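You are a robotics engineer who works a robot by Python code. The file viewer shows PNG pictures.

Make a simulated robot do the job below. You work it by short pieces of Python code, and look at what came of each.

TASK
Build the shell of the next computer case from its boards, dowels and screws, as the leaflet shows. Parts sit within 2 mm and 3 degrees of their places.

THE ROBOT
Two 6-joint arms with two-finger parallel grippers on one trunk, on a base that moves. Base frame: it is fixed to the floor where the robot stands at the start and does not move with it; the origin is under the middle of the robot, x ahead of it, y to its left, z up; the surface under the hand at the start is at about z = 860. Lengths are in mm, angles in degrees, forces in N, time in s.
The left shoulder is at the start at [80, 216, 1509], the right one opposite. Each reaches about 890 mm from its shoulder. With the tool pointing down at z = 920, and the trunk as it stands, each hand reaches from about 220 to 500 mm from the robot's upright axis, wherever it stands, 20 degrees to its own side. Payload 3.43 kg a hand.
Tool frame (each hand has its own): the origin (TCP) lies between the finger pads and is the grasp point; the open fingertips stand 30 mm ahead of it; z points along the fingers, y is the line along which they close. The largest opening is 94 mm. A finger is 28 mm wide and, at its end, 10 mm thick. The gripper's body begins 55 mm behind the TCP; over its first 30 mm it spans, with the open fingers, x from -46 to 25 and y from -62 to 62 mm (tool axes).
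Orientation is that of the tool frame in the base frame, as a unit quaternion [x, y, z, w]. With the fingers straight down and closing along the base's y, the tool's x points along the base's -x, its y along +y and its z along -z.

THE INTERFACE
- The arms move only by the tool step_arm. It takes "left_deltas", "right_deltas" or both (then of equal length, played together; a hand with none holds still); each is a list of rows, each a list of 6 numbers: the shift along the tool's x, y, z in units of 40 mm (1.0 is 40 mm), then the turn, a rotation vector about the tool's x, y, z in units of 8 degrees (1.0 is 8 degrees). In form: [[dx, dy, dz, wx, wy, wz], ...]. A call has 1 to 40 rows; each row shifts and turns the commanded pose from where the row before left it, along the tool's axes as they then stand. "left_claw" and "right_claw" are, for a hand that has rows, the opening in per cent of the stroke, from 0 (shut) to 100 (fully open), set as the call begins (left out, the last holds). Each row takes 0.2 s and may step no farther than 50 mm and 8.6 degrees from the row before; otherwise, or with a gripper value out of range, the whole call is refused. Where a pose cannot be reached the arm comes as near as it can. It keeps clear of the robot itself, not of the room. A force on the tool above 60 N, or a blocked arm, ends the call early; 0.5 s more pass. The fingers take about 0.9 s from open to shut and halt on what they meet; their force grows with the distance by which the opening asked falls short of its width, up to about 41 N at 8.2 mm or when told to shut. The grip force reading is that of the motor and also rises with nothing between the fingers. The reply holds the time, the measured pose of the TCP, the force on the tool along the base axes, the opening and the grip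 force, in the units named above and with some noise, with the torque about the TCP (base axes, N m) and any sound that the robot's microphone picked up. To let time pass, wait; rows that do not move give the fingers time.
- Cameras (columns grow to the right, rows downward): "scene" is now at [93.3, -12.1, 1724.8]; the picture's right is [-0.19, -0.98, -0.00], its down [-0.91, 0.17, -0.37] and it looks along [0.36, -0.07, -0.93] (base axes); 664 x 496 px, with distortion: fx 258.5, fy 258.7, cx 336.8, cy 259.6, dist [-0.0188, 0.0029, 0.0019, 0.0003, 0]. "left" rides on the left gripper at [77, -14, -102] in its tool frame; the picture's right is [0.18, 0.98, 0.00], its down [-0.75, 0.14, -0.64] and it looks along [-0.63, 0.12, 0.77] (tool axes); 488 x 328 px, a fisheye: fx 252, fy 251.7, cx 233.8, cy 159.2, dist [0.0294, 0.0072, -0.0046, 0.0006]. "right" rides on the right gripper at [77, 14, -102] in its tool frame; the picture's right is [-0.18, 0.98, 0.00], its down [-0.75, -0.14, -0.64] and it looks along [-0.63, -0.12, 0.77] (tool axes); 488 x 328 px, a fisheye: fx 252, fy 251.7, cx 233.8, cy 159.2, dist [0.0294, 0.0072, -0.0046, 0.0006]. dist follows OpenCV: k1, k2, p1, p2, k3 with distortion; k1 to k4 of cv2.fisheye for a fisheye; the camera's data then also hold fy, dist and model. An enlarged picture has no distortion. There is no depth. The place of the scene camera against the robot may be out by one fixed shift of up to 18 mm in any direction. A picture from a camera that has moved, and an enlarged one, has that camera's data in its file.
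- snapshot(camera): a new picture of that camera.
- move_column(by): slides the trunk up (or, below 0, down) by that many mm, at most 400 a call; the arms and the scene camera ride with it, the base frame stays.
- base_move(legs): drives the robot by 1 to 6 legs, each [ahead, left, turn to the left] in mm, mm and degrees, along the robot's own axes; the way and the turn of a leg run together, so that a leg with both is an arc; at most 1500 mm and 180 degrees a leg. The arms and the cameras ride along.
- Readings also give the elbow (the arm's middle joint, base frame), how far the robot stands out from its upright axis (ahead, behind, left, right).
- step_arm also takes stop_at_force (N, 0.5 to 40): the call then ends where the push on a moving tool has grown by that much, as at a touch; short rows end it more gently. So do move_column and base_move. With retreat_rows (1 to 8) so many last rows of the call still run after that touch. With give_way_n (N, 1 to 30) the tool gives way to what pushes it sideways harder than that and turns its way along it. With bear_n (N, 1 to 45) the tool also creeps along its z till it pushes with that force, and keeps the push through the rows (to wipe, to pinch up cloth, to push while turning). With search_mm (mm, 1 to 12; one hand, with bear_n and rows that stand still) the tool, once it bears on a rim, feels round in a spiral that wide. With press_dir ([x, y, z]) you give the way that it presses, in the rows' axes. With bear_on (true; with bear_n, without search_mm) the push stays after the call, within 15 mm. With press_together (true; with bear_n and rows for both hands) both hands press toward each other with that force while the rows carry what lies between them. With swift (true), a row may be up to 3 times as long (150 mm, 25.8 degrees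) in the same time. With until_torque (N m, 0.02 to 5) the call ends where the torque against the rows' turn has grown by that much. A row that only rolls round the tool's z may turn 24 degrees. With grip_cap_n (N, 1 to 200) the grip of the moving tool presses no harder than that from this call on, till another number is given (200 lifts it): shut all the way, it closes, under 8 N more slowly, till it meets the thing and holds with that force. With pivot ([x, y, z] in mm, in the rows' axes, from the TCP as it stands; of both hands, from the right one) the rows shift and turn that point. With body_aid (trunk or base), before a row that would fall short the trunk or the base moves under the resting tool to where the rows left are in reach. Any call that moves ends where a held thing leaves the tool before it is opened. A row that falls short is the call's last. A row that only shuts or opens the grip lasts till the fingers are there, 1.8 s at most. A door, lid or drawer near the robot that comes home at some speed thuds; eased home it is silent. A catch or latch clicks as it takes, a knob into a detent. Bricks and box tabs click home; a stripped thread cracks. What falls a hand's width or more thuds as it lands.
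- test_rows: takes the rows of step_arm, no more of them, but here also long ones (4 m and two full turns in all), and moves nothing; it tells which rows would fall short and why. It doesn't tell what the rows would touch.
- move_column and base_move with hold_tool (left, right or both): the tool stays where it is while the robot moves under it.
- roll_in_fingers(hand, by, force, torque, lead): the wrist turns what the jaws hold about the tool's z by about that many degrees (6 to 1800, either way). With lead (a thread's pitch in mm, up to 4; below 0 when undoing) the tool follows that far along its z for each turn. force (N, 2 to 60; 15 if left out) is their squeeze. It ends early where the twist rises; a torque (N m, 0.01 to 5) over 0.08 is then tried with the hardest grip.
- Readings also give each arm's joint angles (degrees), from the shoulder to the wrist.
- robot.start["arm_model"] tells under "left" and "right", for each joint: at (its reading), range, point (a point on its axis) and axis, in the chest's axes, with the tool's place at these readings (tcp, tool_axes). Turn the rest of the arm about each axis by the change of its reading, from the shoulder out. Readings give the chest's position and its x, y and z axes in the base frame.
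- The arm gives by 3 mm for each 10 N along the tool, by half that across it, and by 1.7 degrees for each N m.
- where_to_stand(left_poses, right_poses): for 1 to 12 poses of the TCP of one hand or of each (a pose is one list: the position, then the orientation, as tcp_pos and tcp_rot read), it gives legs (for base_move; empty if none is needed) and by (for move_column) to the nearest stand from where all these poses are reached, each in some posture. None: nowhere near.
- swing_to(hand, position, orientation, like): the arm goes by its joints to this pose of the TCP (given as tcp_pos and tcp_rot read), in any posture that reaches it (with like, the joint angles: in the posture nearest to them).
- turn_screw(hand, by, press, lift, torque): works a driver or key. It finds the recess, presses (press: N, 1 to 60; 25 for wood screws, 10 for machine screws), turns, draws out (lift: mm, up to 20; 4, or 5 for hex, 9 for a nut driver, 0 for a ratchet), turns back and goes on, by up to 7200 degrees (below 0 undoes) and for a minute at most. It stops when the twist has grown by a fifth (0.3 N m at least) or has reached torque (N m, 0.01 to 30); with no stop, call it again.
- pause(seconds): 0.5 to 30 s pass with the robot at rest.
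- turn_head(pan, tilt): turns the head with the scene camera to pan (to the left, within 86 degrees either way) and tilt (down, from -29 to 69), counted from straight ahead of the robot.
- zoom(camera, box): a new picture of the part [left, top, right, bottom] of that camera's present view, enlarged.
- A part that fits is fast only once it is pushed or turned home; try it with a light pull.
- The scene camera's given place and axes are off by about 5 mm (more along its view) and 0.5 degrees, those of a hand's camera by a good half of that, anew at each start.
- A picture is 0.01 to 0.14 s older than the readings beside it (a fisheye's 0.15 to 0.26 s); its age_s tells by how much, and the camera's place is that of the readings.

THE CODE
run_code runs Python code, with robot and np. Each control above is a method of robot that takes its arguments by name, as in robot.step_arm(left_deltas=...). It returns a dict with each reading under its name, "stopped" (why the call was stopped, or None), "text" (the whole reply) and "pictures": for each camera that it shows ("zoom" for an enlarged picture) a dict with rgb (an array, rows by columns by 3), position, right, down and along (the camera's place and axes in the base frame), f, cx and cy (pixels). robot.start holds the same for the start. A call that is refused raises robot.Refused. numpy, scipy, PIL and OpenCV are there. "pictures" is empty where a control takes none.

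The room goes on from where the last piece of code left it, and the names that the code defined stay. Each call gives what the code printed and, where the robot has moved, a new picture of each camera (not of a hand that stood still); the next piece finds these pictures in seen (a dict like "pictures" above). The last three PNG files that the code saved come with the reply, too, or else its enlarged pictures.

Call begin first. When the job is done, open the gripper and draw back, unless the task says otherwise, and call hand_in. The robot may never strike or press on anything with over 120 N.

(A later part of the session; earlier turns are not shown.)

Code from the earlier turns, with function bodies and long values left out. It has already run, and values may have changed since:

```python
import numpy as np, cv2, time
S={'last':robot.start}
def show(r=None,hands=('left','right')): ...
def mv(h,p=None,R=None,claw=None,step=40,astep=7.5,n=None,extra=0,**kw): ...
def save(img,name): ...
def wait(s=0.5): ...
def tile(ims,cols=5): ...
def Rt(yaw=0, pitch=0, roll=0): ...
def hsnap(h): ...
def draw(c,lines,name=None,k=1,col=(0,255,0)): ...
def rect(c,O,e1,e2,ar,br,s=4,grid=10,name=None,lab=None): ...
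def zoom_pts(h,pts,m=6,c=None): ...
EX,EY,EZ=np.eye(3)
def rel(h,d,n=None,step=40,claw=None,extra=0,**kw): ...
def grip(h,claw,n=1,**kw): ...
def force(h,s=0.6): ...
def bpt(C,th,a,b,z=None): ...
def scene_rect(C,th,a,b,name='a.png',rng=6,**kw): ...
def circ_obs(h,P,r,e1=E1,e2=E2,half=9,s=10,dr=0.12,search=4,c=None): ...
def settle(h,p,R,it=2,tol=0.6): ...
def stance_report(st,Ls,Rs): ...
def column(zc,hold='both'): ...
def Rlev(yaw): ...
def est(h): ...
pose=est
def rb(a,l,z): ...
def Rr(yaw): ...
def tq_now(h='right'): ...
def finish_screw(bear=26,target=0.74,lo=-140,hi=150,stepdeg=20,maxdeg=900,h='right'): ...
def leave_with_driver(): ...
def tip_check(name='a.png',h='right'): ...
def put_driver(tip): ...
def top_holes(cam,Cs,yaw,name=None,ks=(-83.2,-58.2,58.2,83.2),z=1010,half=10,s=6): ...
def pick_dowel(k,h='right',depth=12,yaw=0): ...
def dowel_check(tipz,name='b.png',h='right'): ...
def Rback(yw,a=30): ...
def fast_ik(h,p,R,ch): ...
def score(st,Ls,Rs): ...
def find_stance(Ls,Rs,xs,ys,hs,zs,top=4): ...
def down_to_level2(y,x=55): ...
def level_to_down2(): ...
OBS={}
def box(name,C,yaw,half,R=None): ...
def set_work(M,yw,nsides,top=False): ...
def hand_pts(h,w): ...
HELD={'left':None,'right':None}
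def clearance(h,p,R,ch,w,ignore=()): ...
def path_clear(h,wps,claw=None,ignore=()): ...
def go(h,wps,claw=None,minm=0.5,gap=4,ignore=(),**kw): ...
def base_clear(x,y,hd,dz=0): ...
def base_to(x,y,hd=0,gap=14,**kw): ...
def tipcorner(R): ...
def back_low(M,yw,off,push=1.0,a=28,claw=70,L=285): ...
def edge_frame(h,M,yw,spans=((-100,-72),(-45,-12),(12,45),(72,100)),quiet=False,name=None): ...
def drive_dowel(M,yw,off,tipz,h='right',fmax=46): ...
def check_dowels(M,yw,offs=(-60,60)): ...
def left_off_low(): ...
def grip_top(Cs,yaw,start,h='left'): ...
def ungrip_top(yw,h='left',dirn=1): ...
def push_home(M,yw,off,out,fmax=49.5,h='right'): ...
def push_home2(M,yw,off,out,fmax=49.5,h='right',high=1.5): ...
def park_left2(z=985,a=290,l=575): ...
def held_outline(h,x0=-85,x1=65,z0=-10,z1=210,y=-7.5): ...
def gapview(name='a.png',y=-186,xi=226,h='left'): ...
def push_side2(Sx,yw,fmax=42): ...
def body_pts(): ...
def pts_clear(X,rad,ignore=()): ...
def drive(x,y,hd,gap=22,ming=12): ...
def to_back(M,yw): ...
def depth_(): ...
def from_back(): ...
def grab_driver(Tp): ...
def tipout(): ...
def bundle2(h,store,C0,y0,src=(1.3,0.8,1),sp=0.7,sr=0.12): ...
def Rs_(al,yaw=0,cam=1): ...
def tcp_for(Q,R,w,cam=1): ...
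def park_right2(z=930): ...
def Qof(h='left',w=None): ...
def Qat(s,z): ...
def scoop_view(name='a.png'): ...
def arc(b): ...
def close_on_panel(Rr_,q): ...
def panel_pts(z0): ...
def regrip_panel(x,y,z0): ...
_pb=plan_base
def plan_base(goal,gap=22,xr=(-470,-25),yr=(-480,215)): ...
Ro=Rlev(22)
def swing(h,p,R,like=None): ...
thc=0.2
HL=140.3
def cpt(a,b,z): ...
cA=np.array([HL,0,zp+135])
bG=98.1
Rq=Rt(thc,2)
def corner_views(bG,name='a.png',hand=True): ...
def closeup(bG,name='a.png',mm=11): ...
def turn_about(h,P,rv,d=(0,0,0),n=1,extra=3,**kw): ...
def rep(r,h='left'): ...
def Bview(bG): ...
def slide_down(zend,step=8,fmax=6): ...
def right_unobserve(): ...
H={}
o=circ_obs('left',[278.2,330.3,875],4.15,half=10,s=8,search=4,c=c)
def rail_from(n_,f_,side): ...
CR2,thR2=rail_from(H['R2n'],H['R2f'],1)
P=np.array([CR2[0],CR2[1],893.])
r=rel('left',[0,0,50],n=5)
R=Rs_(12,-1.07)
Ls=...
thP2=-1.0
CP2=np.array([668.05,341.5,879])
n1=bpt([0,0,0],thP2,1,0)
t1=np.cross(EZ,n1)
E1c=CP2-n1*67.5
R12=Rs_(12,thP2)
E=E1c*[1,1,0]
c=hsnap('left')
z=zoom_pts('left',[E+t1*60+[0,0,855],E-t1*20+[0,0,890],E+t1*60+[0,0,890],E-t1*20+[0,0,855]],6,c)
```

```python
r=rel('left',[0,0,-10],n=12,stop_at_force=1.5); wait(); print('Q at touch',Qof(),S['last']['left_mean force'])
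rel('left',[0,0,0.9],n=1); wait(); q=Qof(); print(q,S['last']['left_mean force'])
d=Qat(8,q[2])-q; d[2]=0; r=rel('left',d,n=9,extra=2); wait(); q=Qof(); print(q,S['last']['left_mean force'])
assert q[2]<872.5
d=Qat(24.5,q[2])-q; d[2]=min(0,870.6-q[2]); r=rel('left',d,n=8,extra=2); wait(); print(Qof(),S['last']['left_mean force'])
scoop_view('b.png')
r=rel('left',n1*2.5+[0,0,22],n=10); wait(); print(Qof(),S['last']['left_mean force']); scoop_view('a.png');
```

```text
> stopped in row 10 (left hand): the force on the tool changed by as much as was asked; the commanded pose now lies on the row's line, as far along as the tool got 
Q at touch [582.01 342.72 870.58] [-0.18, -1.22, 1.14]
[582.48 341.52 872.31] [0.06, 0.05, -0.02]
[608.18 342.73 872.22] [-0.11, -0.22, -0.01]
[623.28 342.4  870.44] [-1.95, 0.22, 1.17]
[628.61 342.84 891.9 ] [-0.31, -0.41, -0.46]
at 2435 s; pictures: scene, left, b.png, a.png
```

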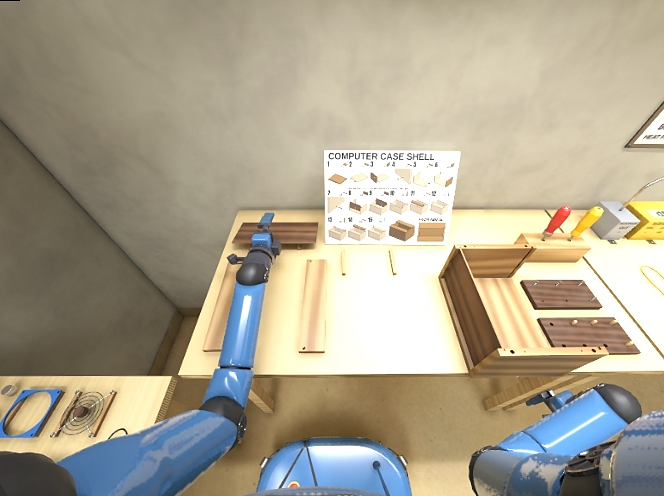

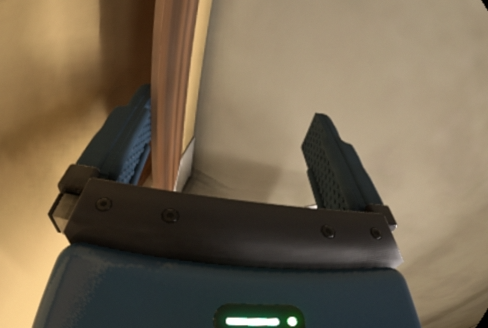

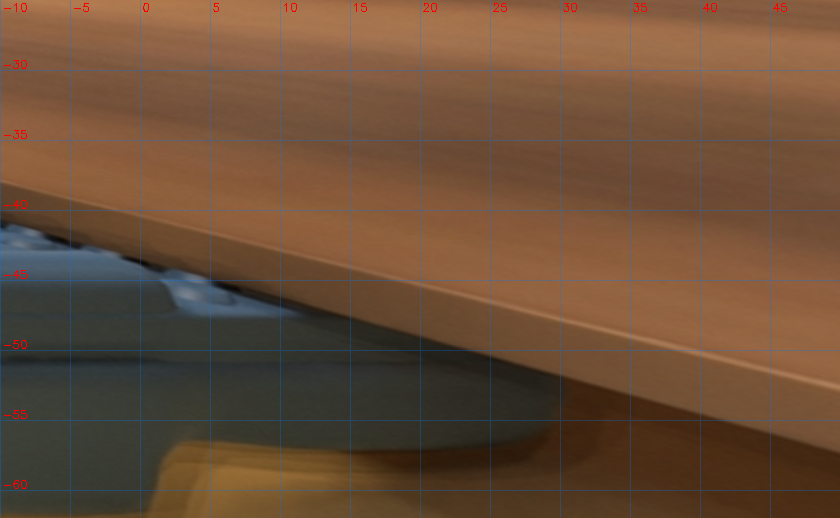

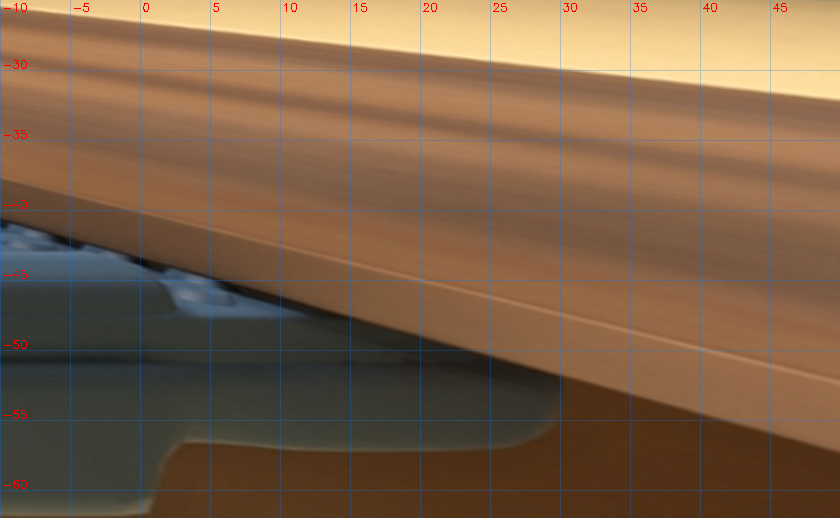

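```python
q=Qof()+[0,0,2]; close_on_panel(Rs_(12.5,thP2),q); print(force('left'),S['last']['left_wrist_torque'])
assert 2.5<S['last']['left_width']<4.5
r=rel('left',[-10,0,14],n=5,stop_at_force=5); assert not r['stopped']
r=rel('left',[-25,0,30],n=4); print(force('left'),S['last']['left_wrist_torque'])
OBS.pop('P2'); box('bat2',[668,341,867.5],0,[58,100,7.5]); HELD['left']=panel_pts(13)
go('left',[((530,341,1000),Rs_(30,0)),((510,341,1025),Rs_(50,0))],step=25,astep=5)
column(1503,'left')
go('left',[((480,320,1045),Rs_(90,0))],step=25,astep=5); wait(); show()
L=held_outline('left',-140.5,140.5,13,148,-2); z=zoom_pts('scene',L,8); draw(z,[L],'a.png',1.3);
```

```text
grip left 75.5 0.7  
[628.24 342.33 893.89]
  grip left 57.9 0.2  
[628.61 343.14 893.59]
  grip left 39.9 0.7  
[629.09 342.15 894.35]
  grip left 21.8 0.3  
[628.06 343.1  894.4 ]
  grip left 7.6 0.0  
[629.35 343.9  893.75]
  grip left 3.3 40.8  
[-0.09 -0.01 -0.4 ] [0.02, 0.03, 0.01]
[ 0.04 -0.21 -1.39] [0.02, 0.09, 0.01]
column [-104.2, 148.5, 1501.4] None 
t 2458.1 stopped: None
  left [478.8, 320.3, 1047.0] x [-0.003, 1.0, -0.001] z [0.004, -0.001, -1.0] F [0.0, 0.8, -0.8] T [0.0, -0.02, 0.01] w 3.3 g 41.2
  right [125.0, -439.9, 927.6] x [-0.348, 0.938, 0.003] z [-0.003, 0.002, -1.0] F [0.2, 0.4, 0.0] T [0.01, -0.02, -0.02] w 93.8 g 0.1
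at 2458 s; pictures: scene, right, left, a.png
```

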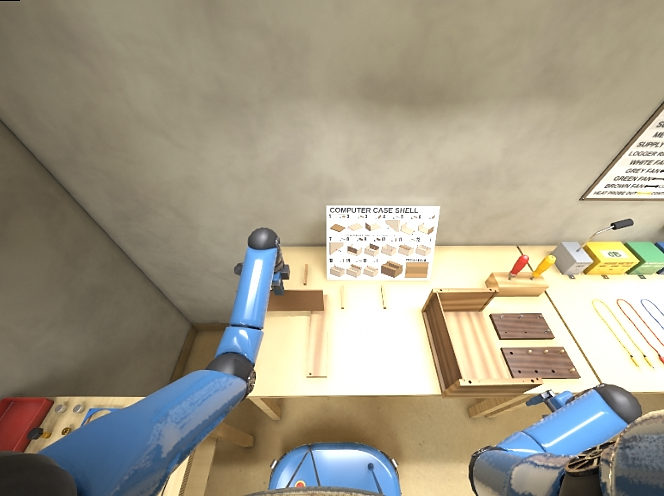

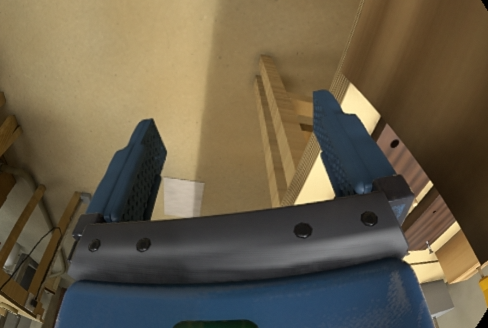

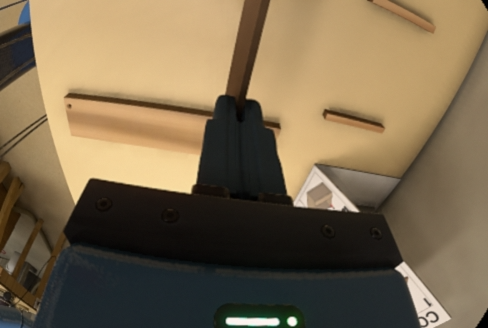

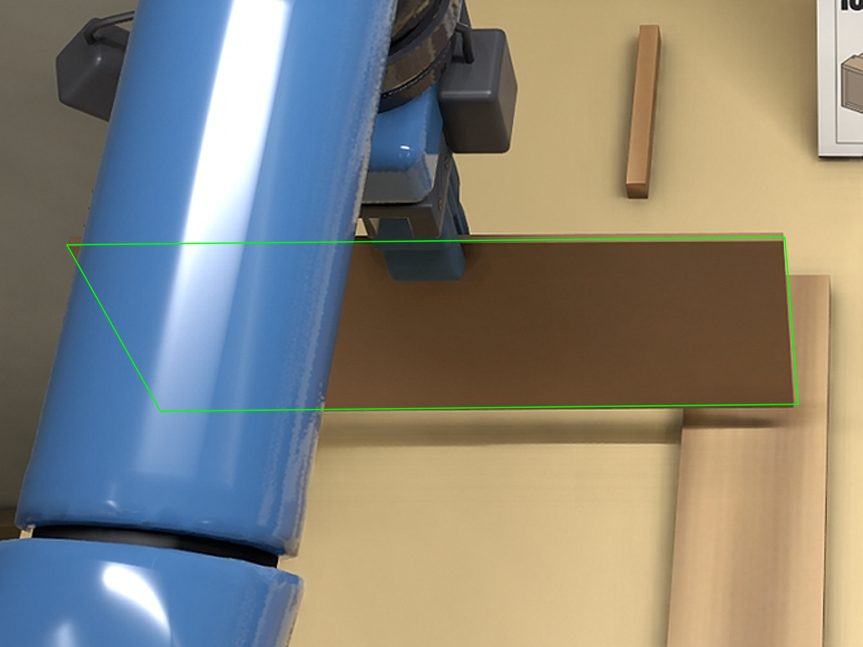

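```python
go('left',[((420,150,1045),Rs_(90,0)),((400,0,1035),Rs_(90,0))],step=30)
regrip_panel(400,0,15)
zp=pose('left')[0][2]-995; rel('left',[0,0,35],n=3); wait(); HELD['left']=panel_pts(zp); print(zp)
L=held_outline('left',-140.5,140.5,zp,zp+135,-2); z=zoom_pts('scene',L,8); draw(z,[L],'a.png',1.3)
```

```text
[ 400.13   -0.17 1017.74] [0.05, -0.07, -1.08] [-0.01, 0.01, -0.03]
[ 400.25   -0.49 1015.91] [0.23, -0.14, -1.58] [0.01, 0.0, 0.0]
[ 400.27   -0.19 1014.31] [0.07, 0.08, -1.73] [0.02, 0.0, -0.01]
[ 399.44   -0.95 1013.  ] [-0.29, -0.11, -1.61] [-0.03, 0.05, -0.04]
[ 400.33   -1.32 1011.09] [0.05, -0.56, 0.02] [-0.05, 0.02, 0.02]
[ 400.61   -1.48 1011.35] [-0.14, 0.45, 2.55] [-0.03, 0.06, -0.03]
  grip left 8.5 0.0  
  grip left 3.1 40.9  
[-0.05  0.05  0.2 ] [0.0, -0.03, 0.0] [399.08  -0.8  999.81]
4.809771161489152
at 2478 s; pictures: scene, left, a.png
```

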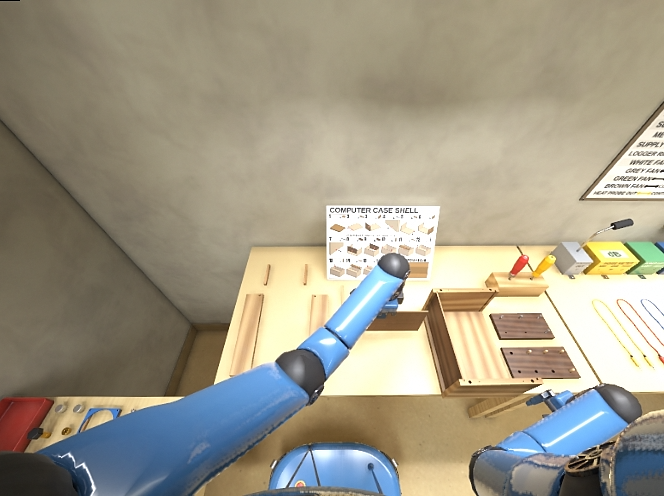

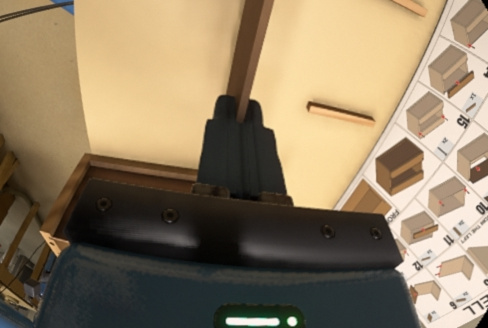

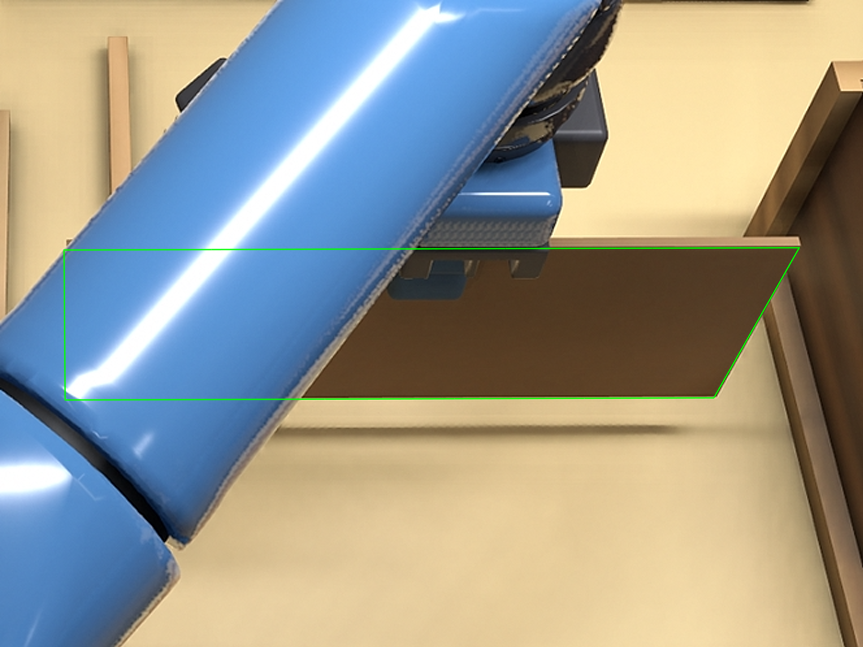

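```python
def plan_base(goal,gap=22,xr=(-470,-25),yr=(-690,215)): return _pb(goal,gap,xr,yr)
go('left',((400,60,1045),Rt(-90)))
drive(-270,100,0)
go('left',[(rb(640,60,1055),Rt(-90)),(rb(690,190,1070),Rt(-90)),(rb(692,190,1168),Rt(-90)),(rb(692,190,1168),Rt(0))],step=30,astep=6)
drive(-346,-582,0); wait()
Cs,ys_=top_holes('scene',(488.5,-293),90.3,None,ks=(-83.2,-58.2,58.2)); Cn,yn=top_holes('scene',(203.5,-294),90.3,None)
def right_observe(dy):
    D=np.array([0,dy,0.])
    go('right',[(rb(300,-420,960),Rr(0)),(rb(380,-200,985),Rr(90))],claw=100)
    go('right',[(D+(25,-470,985),Rt(175)),(D+(40,-400,1010),Rt(200,-40)),(D+(60,-330,1050),Ro),(D+(105,-235,1060),Ro)])
right_observe(-196)
bG=-98.1; cA=np.array([HL,0,zp+135]); cB=np.array([-HL,0,zp+135])
Rq=Rt(thc,2); mv('left',cpt(-139,bG,1013.5)-Rq.apply(cA),Rq,step=5,stop_at_force=3); wait(); show(); closeup(bG)
```

```text
path [(-104.0, 148.0, 0.0), (-104.0, 148.0, 0.0), (-270, 100, 0)] 16.3
base [-272.5   99.6    0.2] [-272.7, 101.2, 0.0]
path [(-271.0, 100.0, 0.0), (-271.0, 100.0, 0.0), (-346, -582, 0)] 16.1
base [-348.7 -581.5    0. ] [-347.0, -579.6, 0.0]
Traceback (most recent call last):
  File "code226", line 6, in <module>
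    Cs,ys_=top_holes('scene',(488.5,-293),90.3,None,ks=(-83.2,-58.2,58.2)); Cn,yn=top_holes('scene',(203.5,-294),90.3,None)
           ~~~~~~~~~^^^^^^^^^^^^^^^^^^^^^^^^^^^^^^^^^^^^^^^^^^^^^^^^^^^^^^
  File "code105", line 13, in top_holes
    A=np.array([[1,a_] for a_,P in out]); sol=np.linalg.lstsq(A,np.array([P for a_,P in out]),rcond=None)[0]
                                              ~~~~~~~~~~~~~~~^^^^^^^^^^^^^^^^^^^^^^^^^^^^^^^^^^^^^^^^^^^^
numpy.linalg.LinAlgError: 1-dimensional array given. Array must be two-dimensional
at 2496 s; pictures: scene, right, left, 5857_zoom.png, 5858_zoom.png, 5859_zoom.png
```

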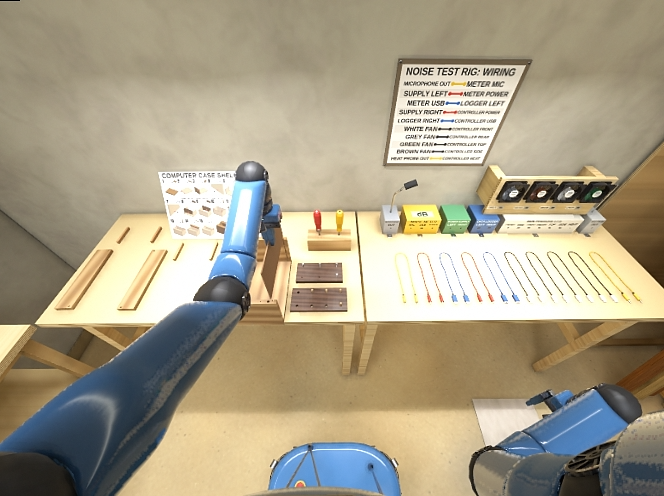

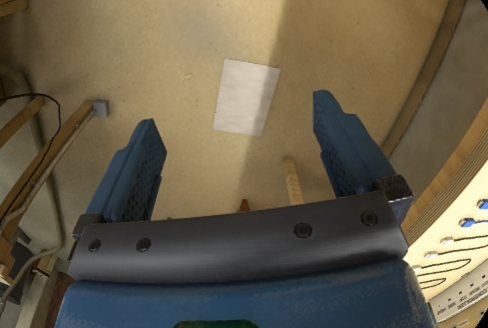

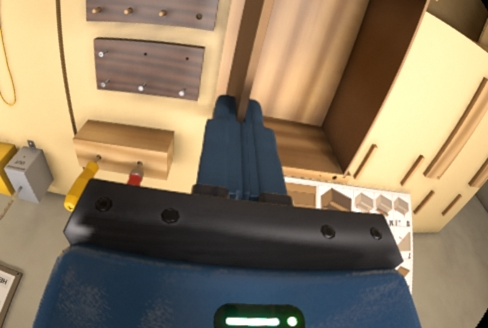

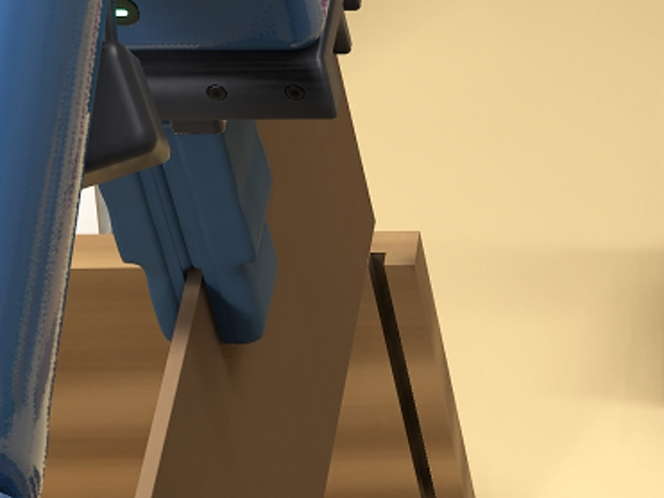

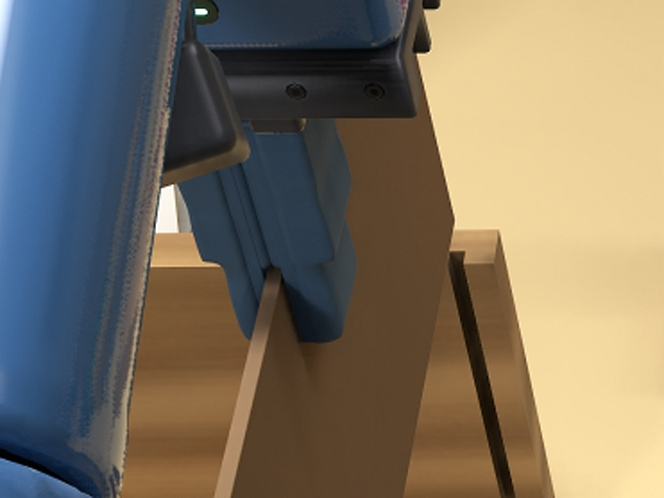

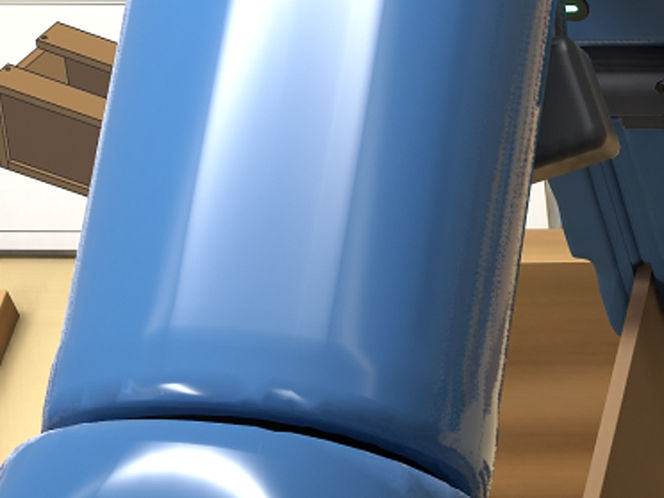

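```python
def right_observe(dy):
    D=np.array([0,dy,0.])
    go('right',[(rb(300,-420,960),Rr(0)),(rb(380,-200,985),Rr(90))],claw=100)
    go('right',[(D+(25,-470,985),Rt(175)),(D+(40,-400,1010),Rt(200,-40)),(D+(60,-330,1050),Ro),(D+(105,-235,1060),Ro)])
right_observe(-196)
bG=-98.1; cA=np.array([HL,0,zp+135]); cB=np.array([-HL,0,zp+135])
Rq=Rt(thc,2); mv('left',cpt(-139.5,bG,1014)-Rq.apply(cA),Rq,step=5,stop_at_force=3); wait(); show(); closeup(bG)
```

```text
t 2511.0 stopped: None
  left [342.0, -391.7, 1158.9] x [-0.999, 0.0, -0.032] z [0.032, 0.0, -0.999] F [-0.3, -0.3, -1.3] T [0.01, 0.01, 0.05] w 3.1 g 41.0
  right [105.3, -432.0, 1061.5] x [-0.004, -0.002, 1.0] z [0.929, 0.371, 0.004] F [0.3, 0.5, -0.1] T [-0.02, -0.01, -0.01] w 93.8 g 0.2
at 2511 s; pictures: scene, right, left, a.png
```

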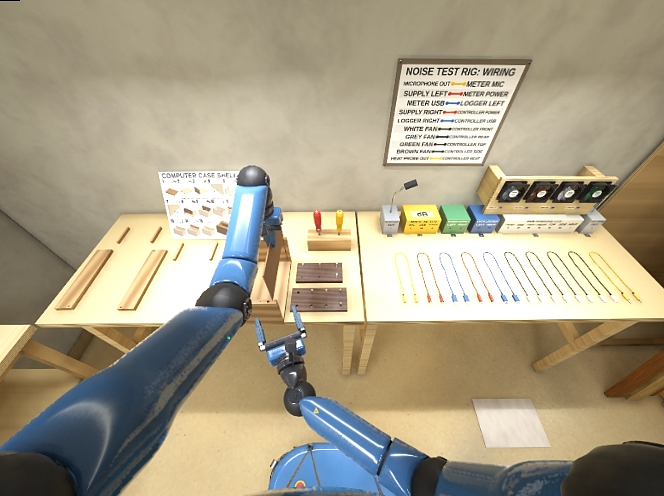

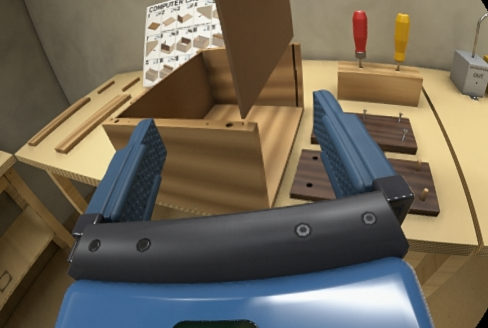

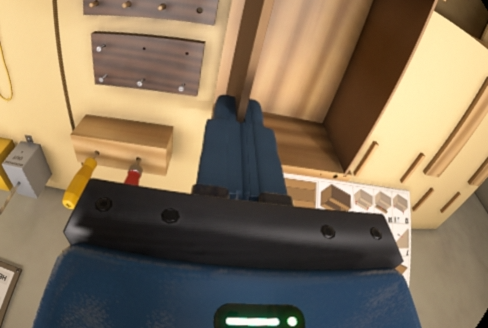

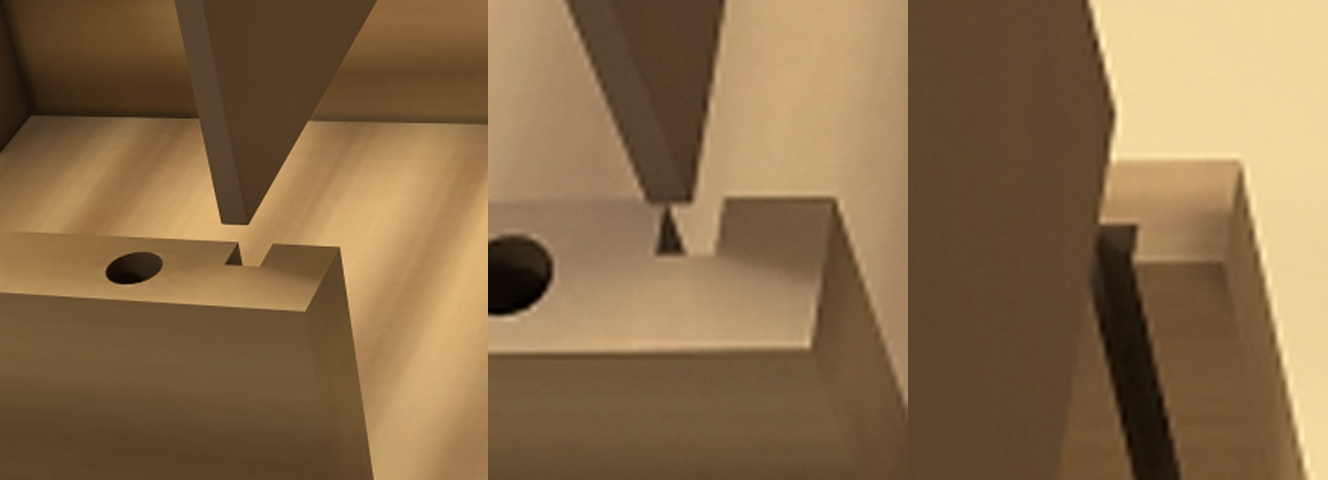

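```python
PA=cpt(-139,bG,1012)
r=turn_about('left',PA,[0,0,0.24],[0,-0.7,-3.4],n=2); rep(r); closeup(bG)
```

```text
[ 342.19 -392.56 1157.08] [0.03, 0.0, -0.92] [0.01, -0.02, -0.01]
at 2512 s; pictures: scene, left, a.png
```

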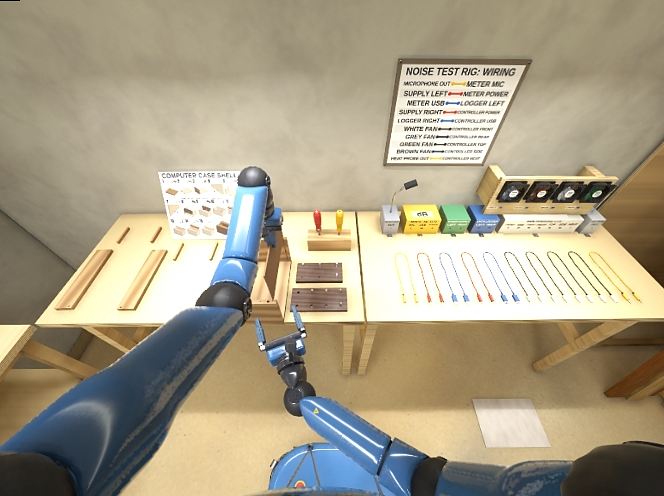

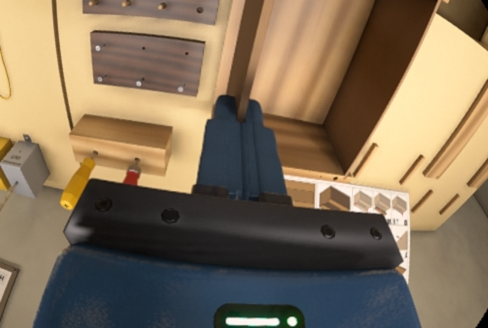

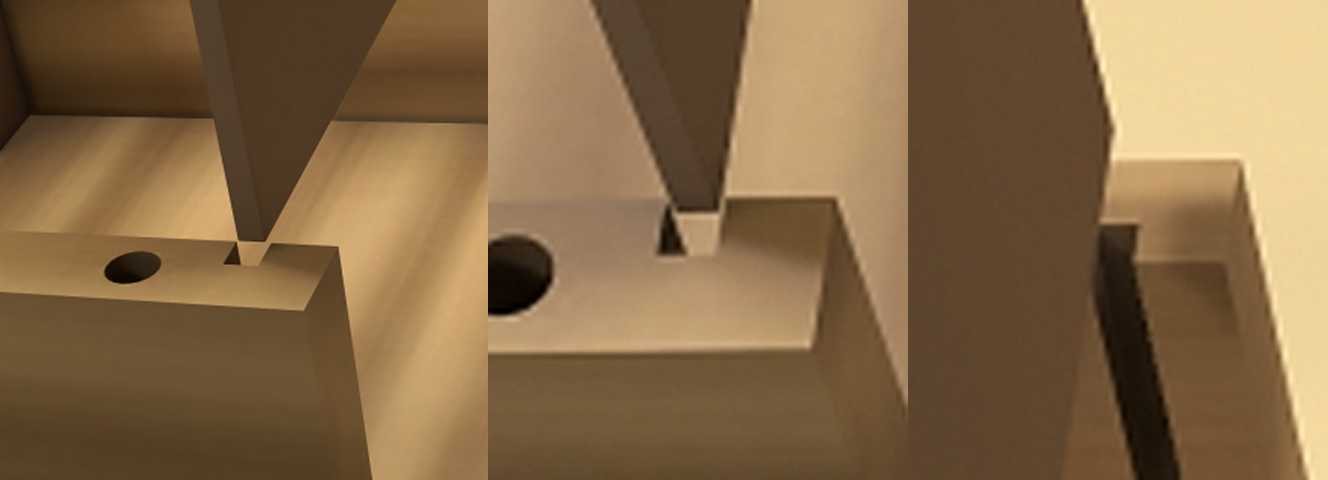

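```python
r=turn_about('left',PA,[0,0,-0.12],[-0.7,0.8,-0.5],n=1); rep(r); closeup(bG)
```

```text
[ 341.43 -391.68 1156.55] [-0.21, 0.11, -1.45] [-0.03, -0.01, 0.01]
at 2513 s; pictures: scene, a.png
```

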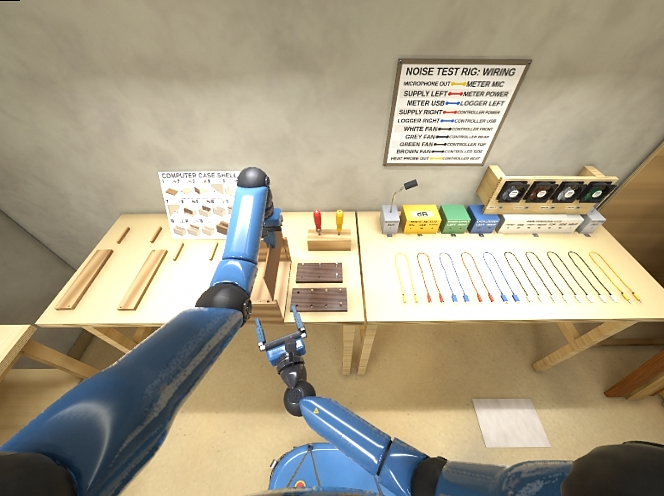

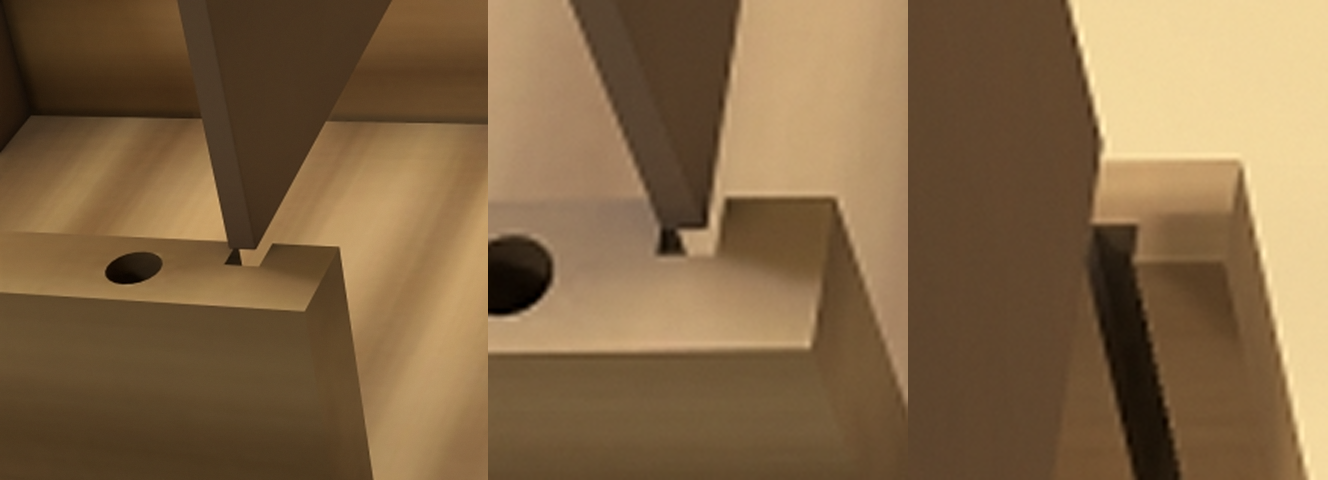

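```python
for i in range(5):
    r=rel('left',[0,0,-1.6],n=1,extra=3); rep(r)
    if r['left_mean force'][2]>0.0: break
closeup(bG)
```

```text
[ 341.42 -391.31 1154.34] [0.05, -0.25, -1.37] [0.0, 0.0, 0.02] 
[ 341.38 -391.23 1152.11] [0.33, -0.04, -1.34] [-0.02, 0.0, 0.01] 
[ 342.59 -392.11 1151.25] [-0.21, 0.16, -1.55] [0.0, -0.01, 0.01] 
[ 342.05 -390.44 1149.51] [-0.08, -0.08, -1.29] [0.0, 0.03, 0.02] 
[ 342.06 -391.38 1146.36] [-0.11, 0.2, -1.06] [-0.01, -0.03, 0.0]
at 2517 s; pictures: scene, left, a.png
```

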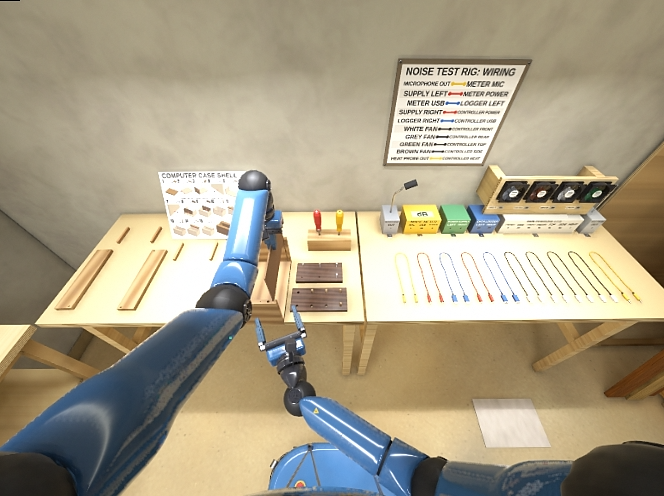

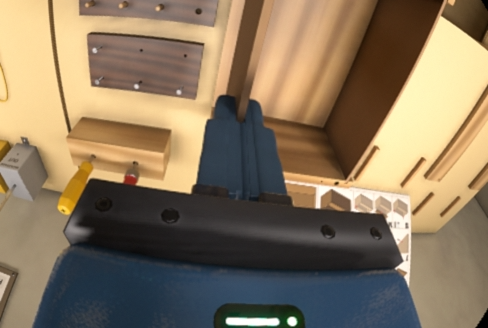

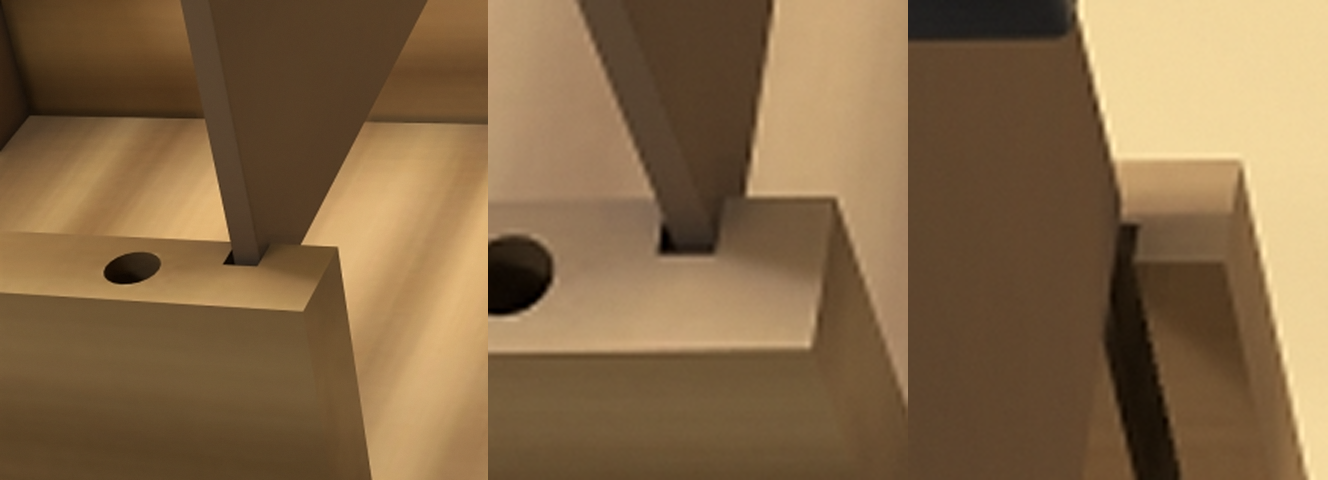

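```python
PA=cpt(-140,bG,1005)
r=turn_about('left',PA,[0,0,-0.2],[-2.0,0,0],n=2); rep(r); closeup(bG)
```

```text
[ 340.63 -392.32 1147.04] [0.24, -0.03, -0.91] [0.03, -0.08, 0.03]
at 2519 s; pictures: scene, a.png
```

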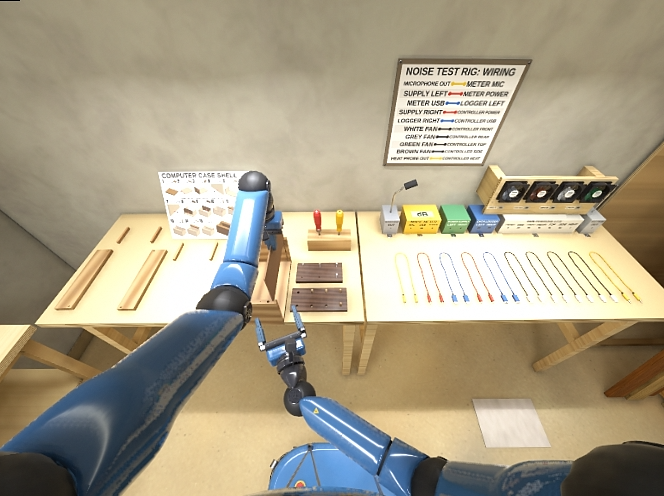

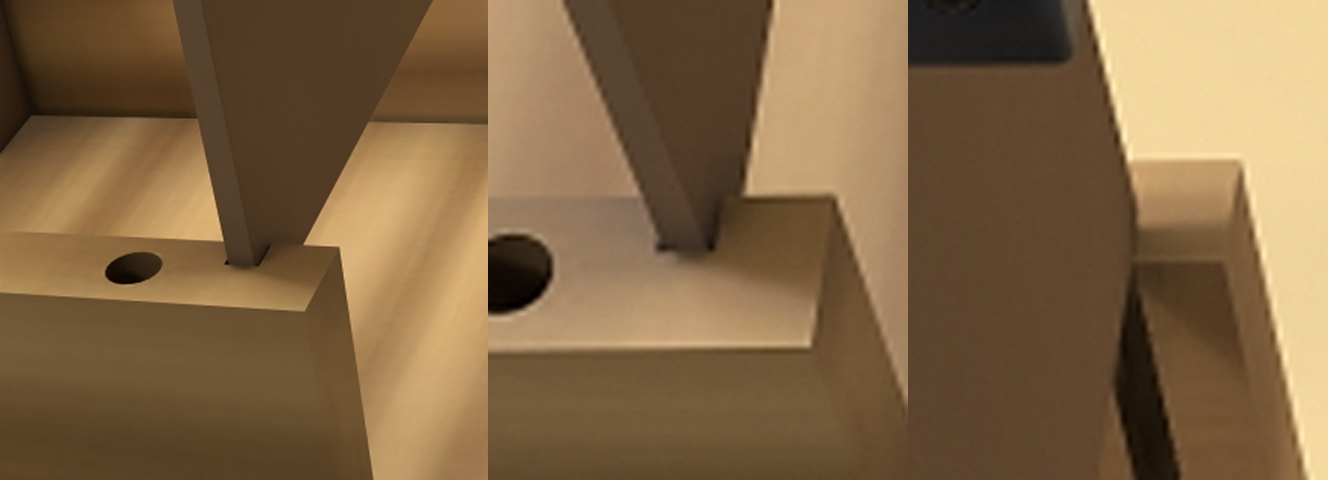

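```python
ims=[]
r=turn_about('left',PA,[0,0,0.12]); rep(r); ims.append(Bview(bG))
for i in range(4):
    r=rel('left',[0,0,-1.3],n=1,extra=3); rep(r); ims.append(Bview(bG))
    if r['left_mean force'][2]>-0.3 and r['left_wrist_torque'][1]<-0.15: break
save(tile(ims,5),'a.png')
```

```text
[ 340.62 -392.3  1147.03] [1.44, 0.05, -0.66] [-0.05, -0.09, 0.0] 
[ 340.29 -392.64 1146.02] [1.57, -0.18, -0.85] [-0.04, -0.12, -0.01] 
[ 339.95 -393.15 1144.59] [1.76, 0.04, -0.64] [0.0, -0.09, 0.03] 
[ 339.91 -392.72 1143.95] [0.89, 0.15, -0.25] [0.01, -0.15, 0.01] 
[ 339.46 -393.04 1143.74] [0.16, -0.16, 1.57] [0.0, -0.42, -0.03]
at 2523 s; pictures: scene, left, a.png
```

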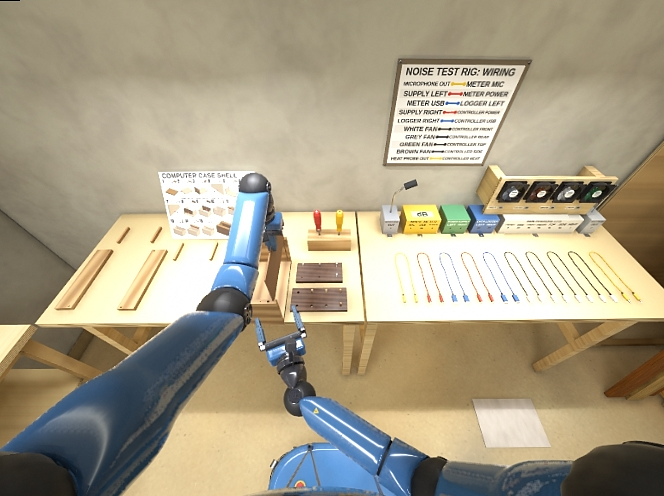

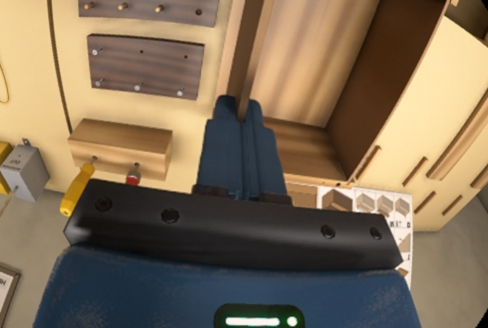

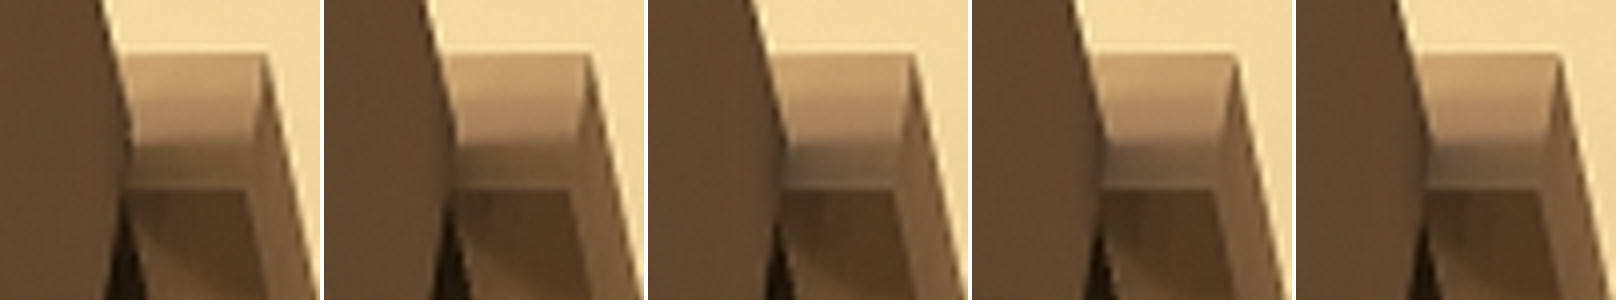

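```python
ims=[]
for i in range(3):
    r=rel('left',[0,0,0.9],n=1,extra=3); rep(r)
    if r['left_mean force'][2]<0.0: break
ims.append(Bview(bG))
for i in range(4):
    r=turn_about('left',PA,[0,0,0.07]); rep(r); ims.append(Bview(bG))
    if r['left_mean force'][2]<-0.9: break
save(tile(ims,5),'a.png')
```

```text
[ 339.34 -393.04 1144.4 ] [0.28, 0.04, 0.36] [0.03, -0.37, 0.01] 
[ 339.2  -393.18 1145.5 ] [1.12, -0.15, -1.6] [-0.05, -0.19, 0.0] 
[ 340.22 -392.59 1144.94] [0.83, 0.18, -0.82] [-0.01, -0.05, 0.02] 
[ 339.26 -391.86 1145.46] [0.98, 0.07, -1.12] [0.01, -0.07, 0.03]
at 2527 s; pictures: scene, a.png
```

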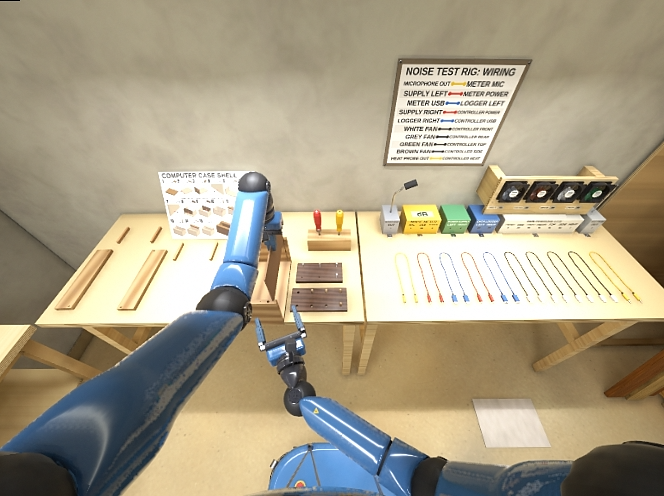

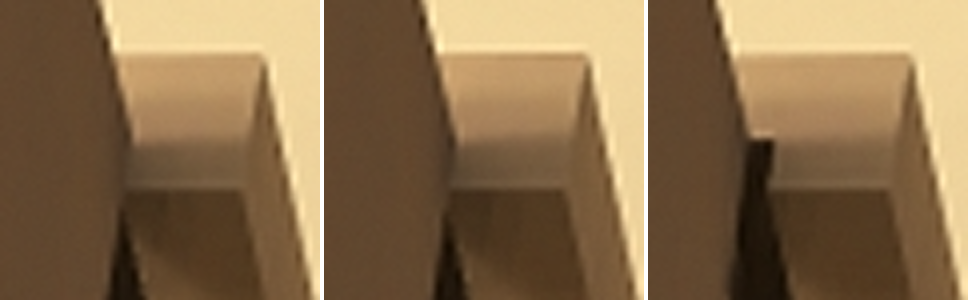

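```python
ims=[]
for i in range(4):
    r=rel('left',[0,0,-0.9],n=1,extra=3); rep(r)
    if r['left_mean force'][2]>-0.2: break
ims.append(Bview(bG))
r=turn_about('left',PA,[0,0,-0.62],n=20); rep(r); ims.append(Bview(bG))
r=rel('left',[0,0,-1.2],n=2,extra=3); rep(r); ims.append(Bview(bG))
save(tile(ims,5),'a.png')
```

```text
[ 338.56 -391.27 1144.42] [1.38, 0.32, -0.87] [0.0, -0.22, -0.01] 
[ 338.06 -391.27 1144.14] [0.86, 0.13, 0.15] [-0.04, -0.19, -0.01] 
[ 339.58 -392.12 1141.67] [1.97, 0.35, -0.9] [0.02, -0.13, 0.02] 
[ 339.54 -392.1  1141.69] [1.83, 0.14, -0.54] [0.03, -0.13, 0.02]
at 2534 s; pictures: scene, left, a.png
```

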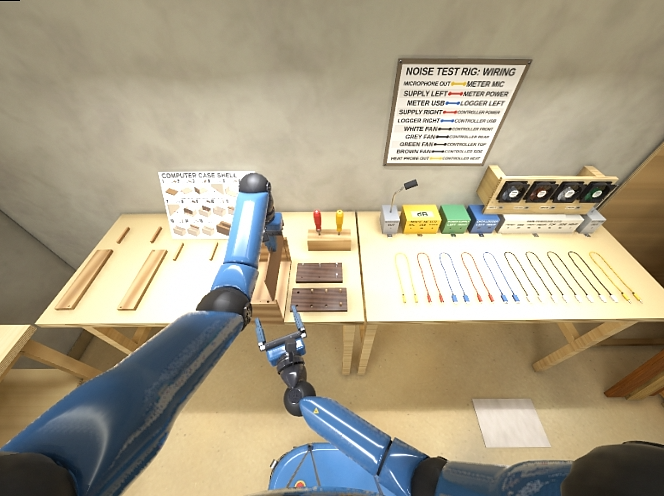

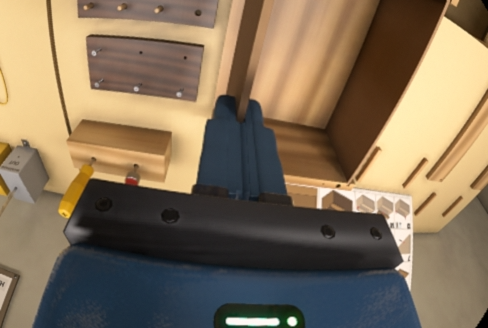

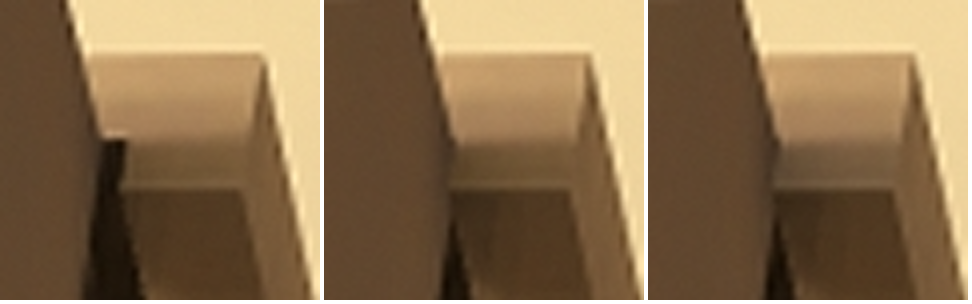

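```python
go('right',((90,-486,1045),Rlev(30)))
slide_down(1131,4)
if pose('left')[0][2]<1133: slide_down(1020,10)
if pose('left')[0][2]<1022:
    for i in range(8):
        r=rel('left',[0,0,-1.5],n=1,extra=3); rep(r)
        if r['left_mean force'][2]>4: break
closeup(bG)
```

```text
[ 341.97 -393.73 1137.11] [1.32, 0.27, -1.12] [0.08, -0.15, 0.06] 
[ 343.64 -392.19 1133.18] [1.81, 0.47, -0.7] [0.04, -0.17, 0.04] 
[ 345.68 -392.66 1131.4 ] [-0.04, 0.36, -1.13] [0.09, 0.0, 0.13] 
[ 345.   -393.46 1121.37] [-0.56, 1.14, -1.03] [0.17, 0.03, 0.21] 
[ 344.13 -392.84 1110.07] [0.08, 0.62, -1.19] [0.05, -0.02, 0.03] 
[ 344.05 -393.69 1101.97] [1.2, 1.03, -0.45] [0.11, -0.09, 0.12] 
[ 346.09 -392.38 1091.48] [-2.49, 0.75, -0.62] [0.08, 0.13, 0.07] 
[ 344.92 -392.   1081.58] [-0.11, -0.36, -0.85] [-0.06, 0.08, -0.01] 
[ 344.91 -392.55 1072.66] [-0.56, 0.52, -1.22] [-0.01, 0.01, -0.01] 
[ 345.13 -392.81 1063.01] [-1.03, 0.75, -0.81] [0.04, 0.12, -0.01] 
[ 344.56 -392.1  1052.82] [0.44, -0.25, -1.18] [-0.02, 0.04, 0.0] 
[ 345.13 -391.91 1043.05] [0.48, -0.13, -1.17] [0.0, 0.0, 0.05] 
[ 344.83 -392.46 1033.3 ] [2.54, -0.12, -0.74] [-0.03, 0.07, -0.02] 
[ 345.07 -391.53 1023.15] [0.17, -1.47, -1.34] [-0.02, 0.05, 0.03] 
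[ 345.42 -391.53 1020.17] [-2.16, -0.49, -0.71] [0.02, 0.05, 0.02] 
[ 345.49 -392.34 1018.35] [-0.98, -0.2, -0.9] [-0.04, 0.05, -0.02] 
[ 345.17 -391.58 1016.67] [-0.2, 0.08, -1.48] [0.02, 0.04, 0.03] 
[ 345.36 -391.85 1014.98] [-0.64, -0.54, -1.78] [0.01, 0.08, -0.01] 
[ 345.42 -391.88 1014.73] [-0.67, 0.19, 1.6] [0.0, 0.03, 0.0] 
[ 345.35 -391.64 1014.84] [-0.67, 0.09, 4.69] [0.03, 0.09, 0.01]
at 2561 s; pictures: scene, right, left, a.png
```

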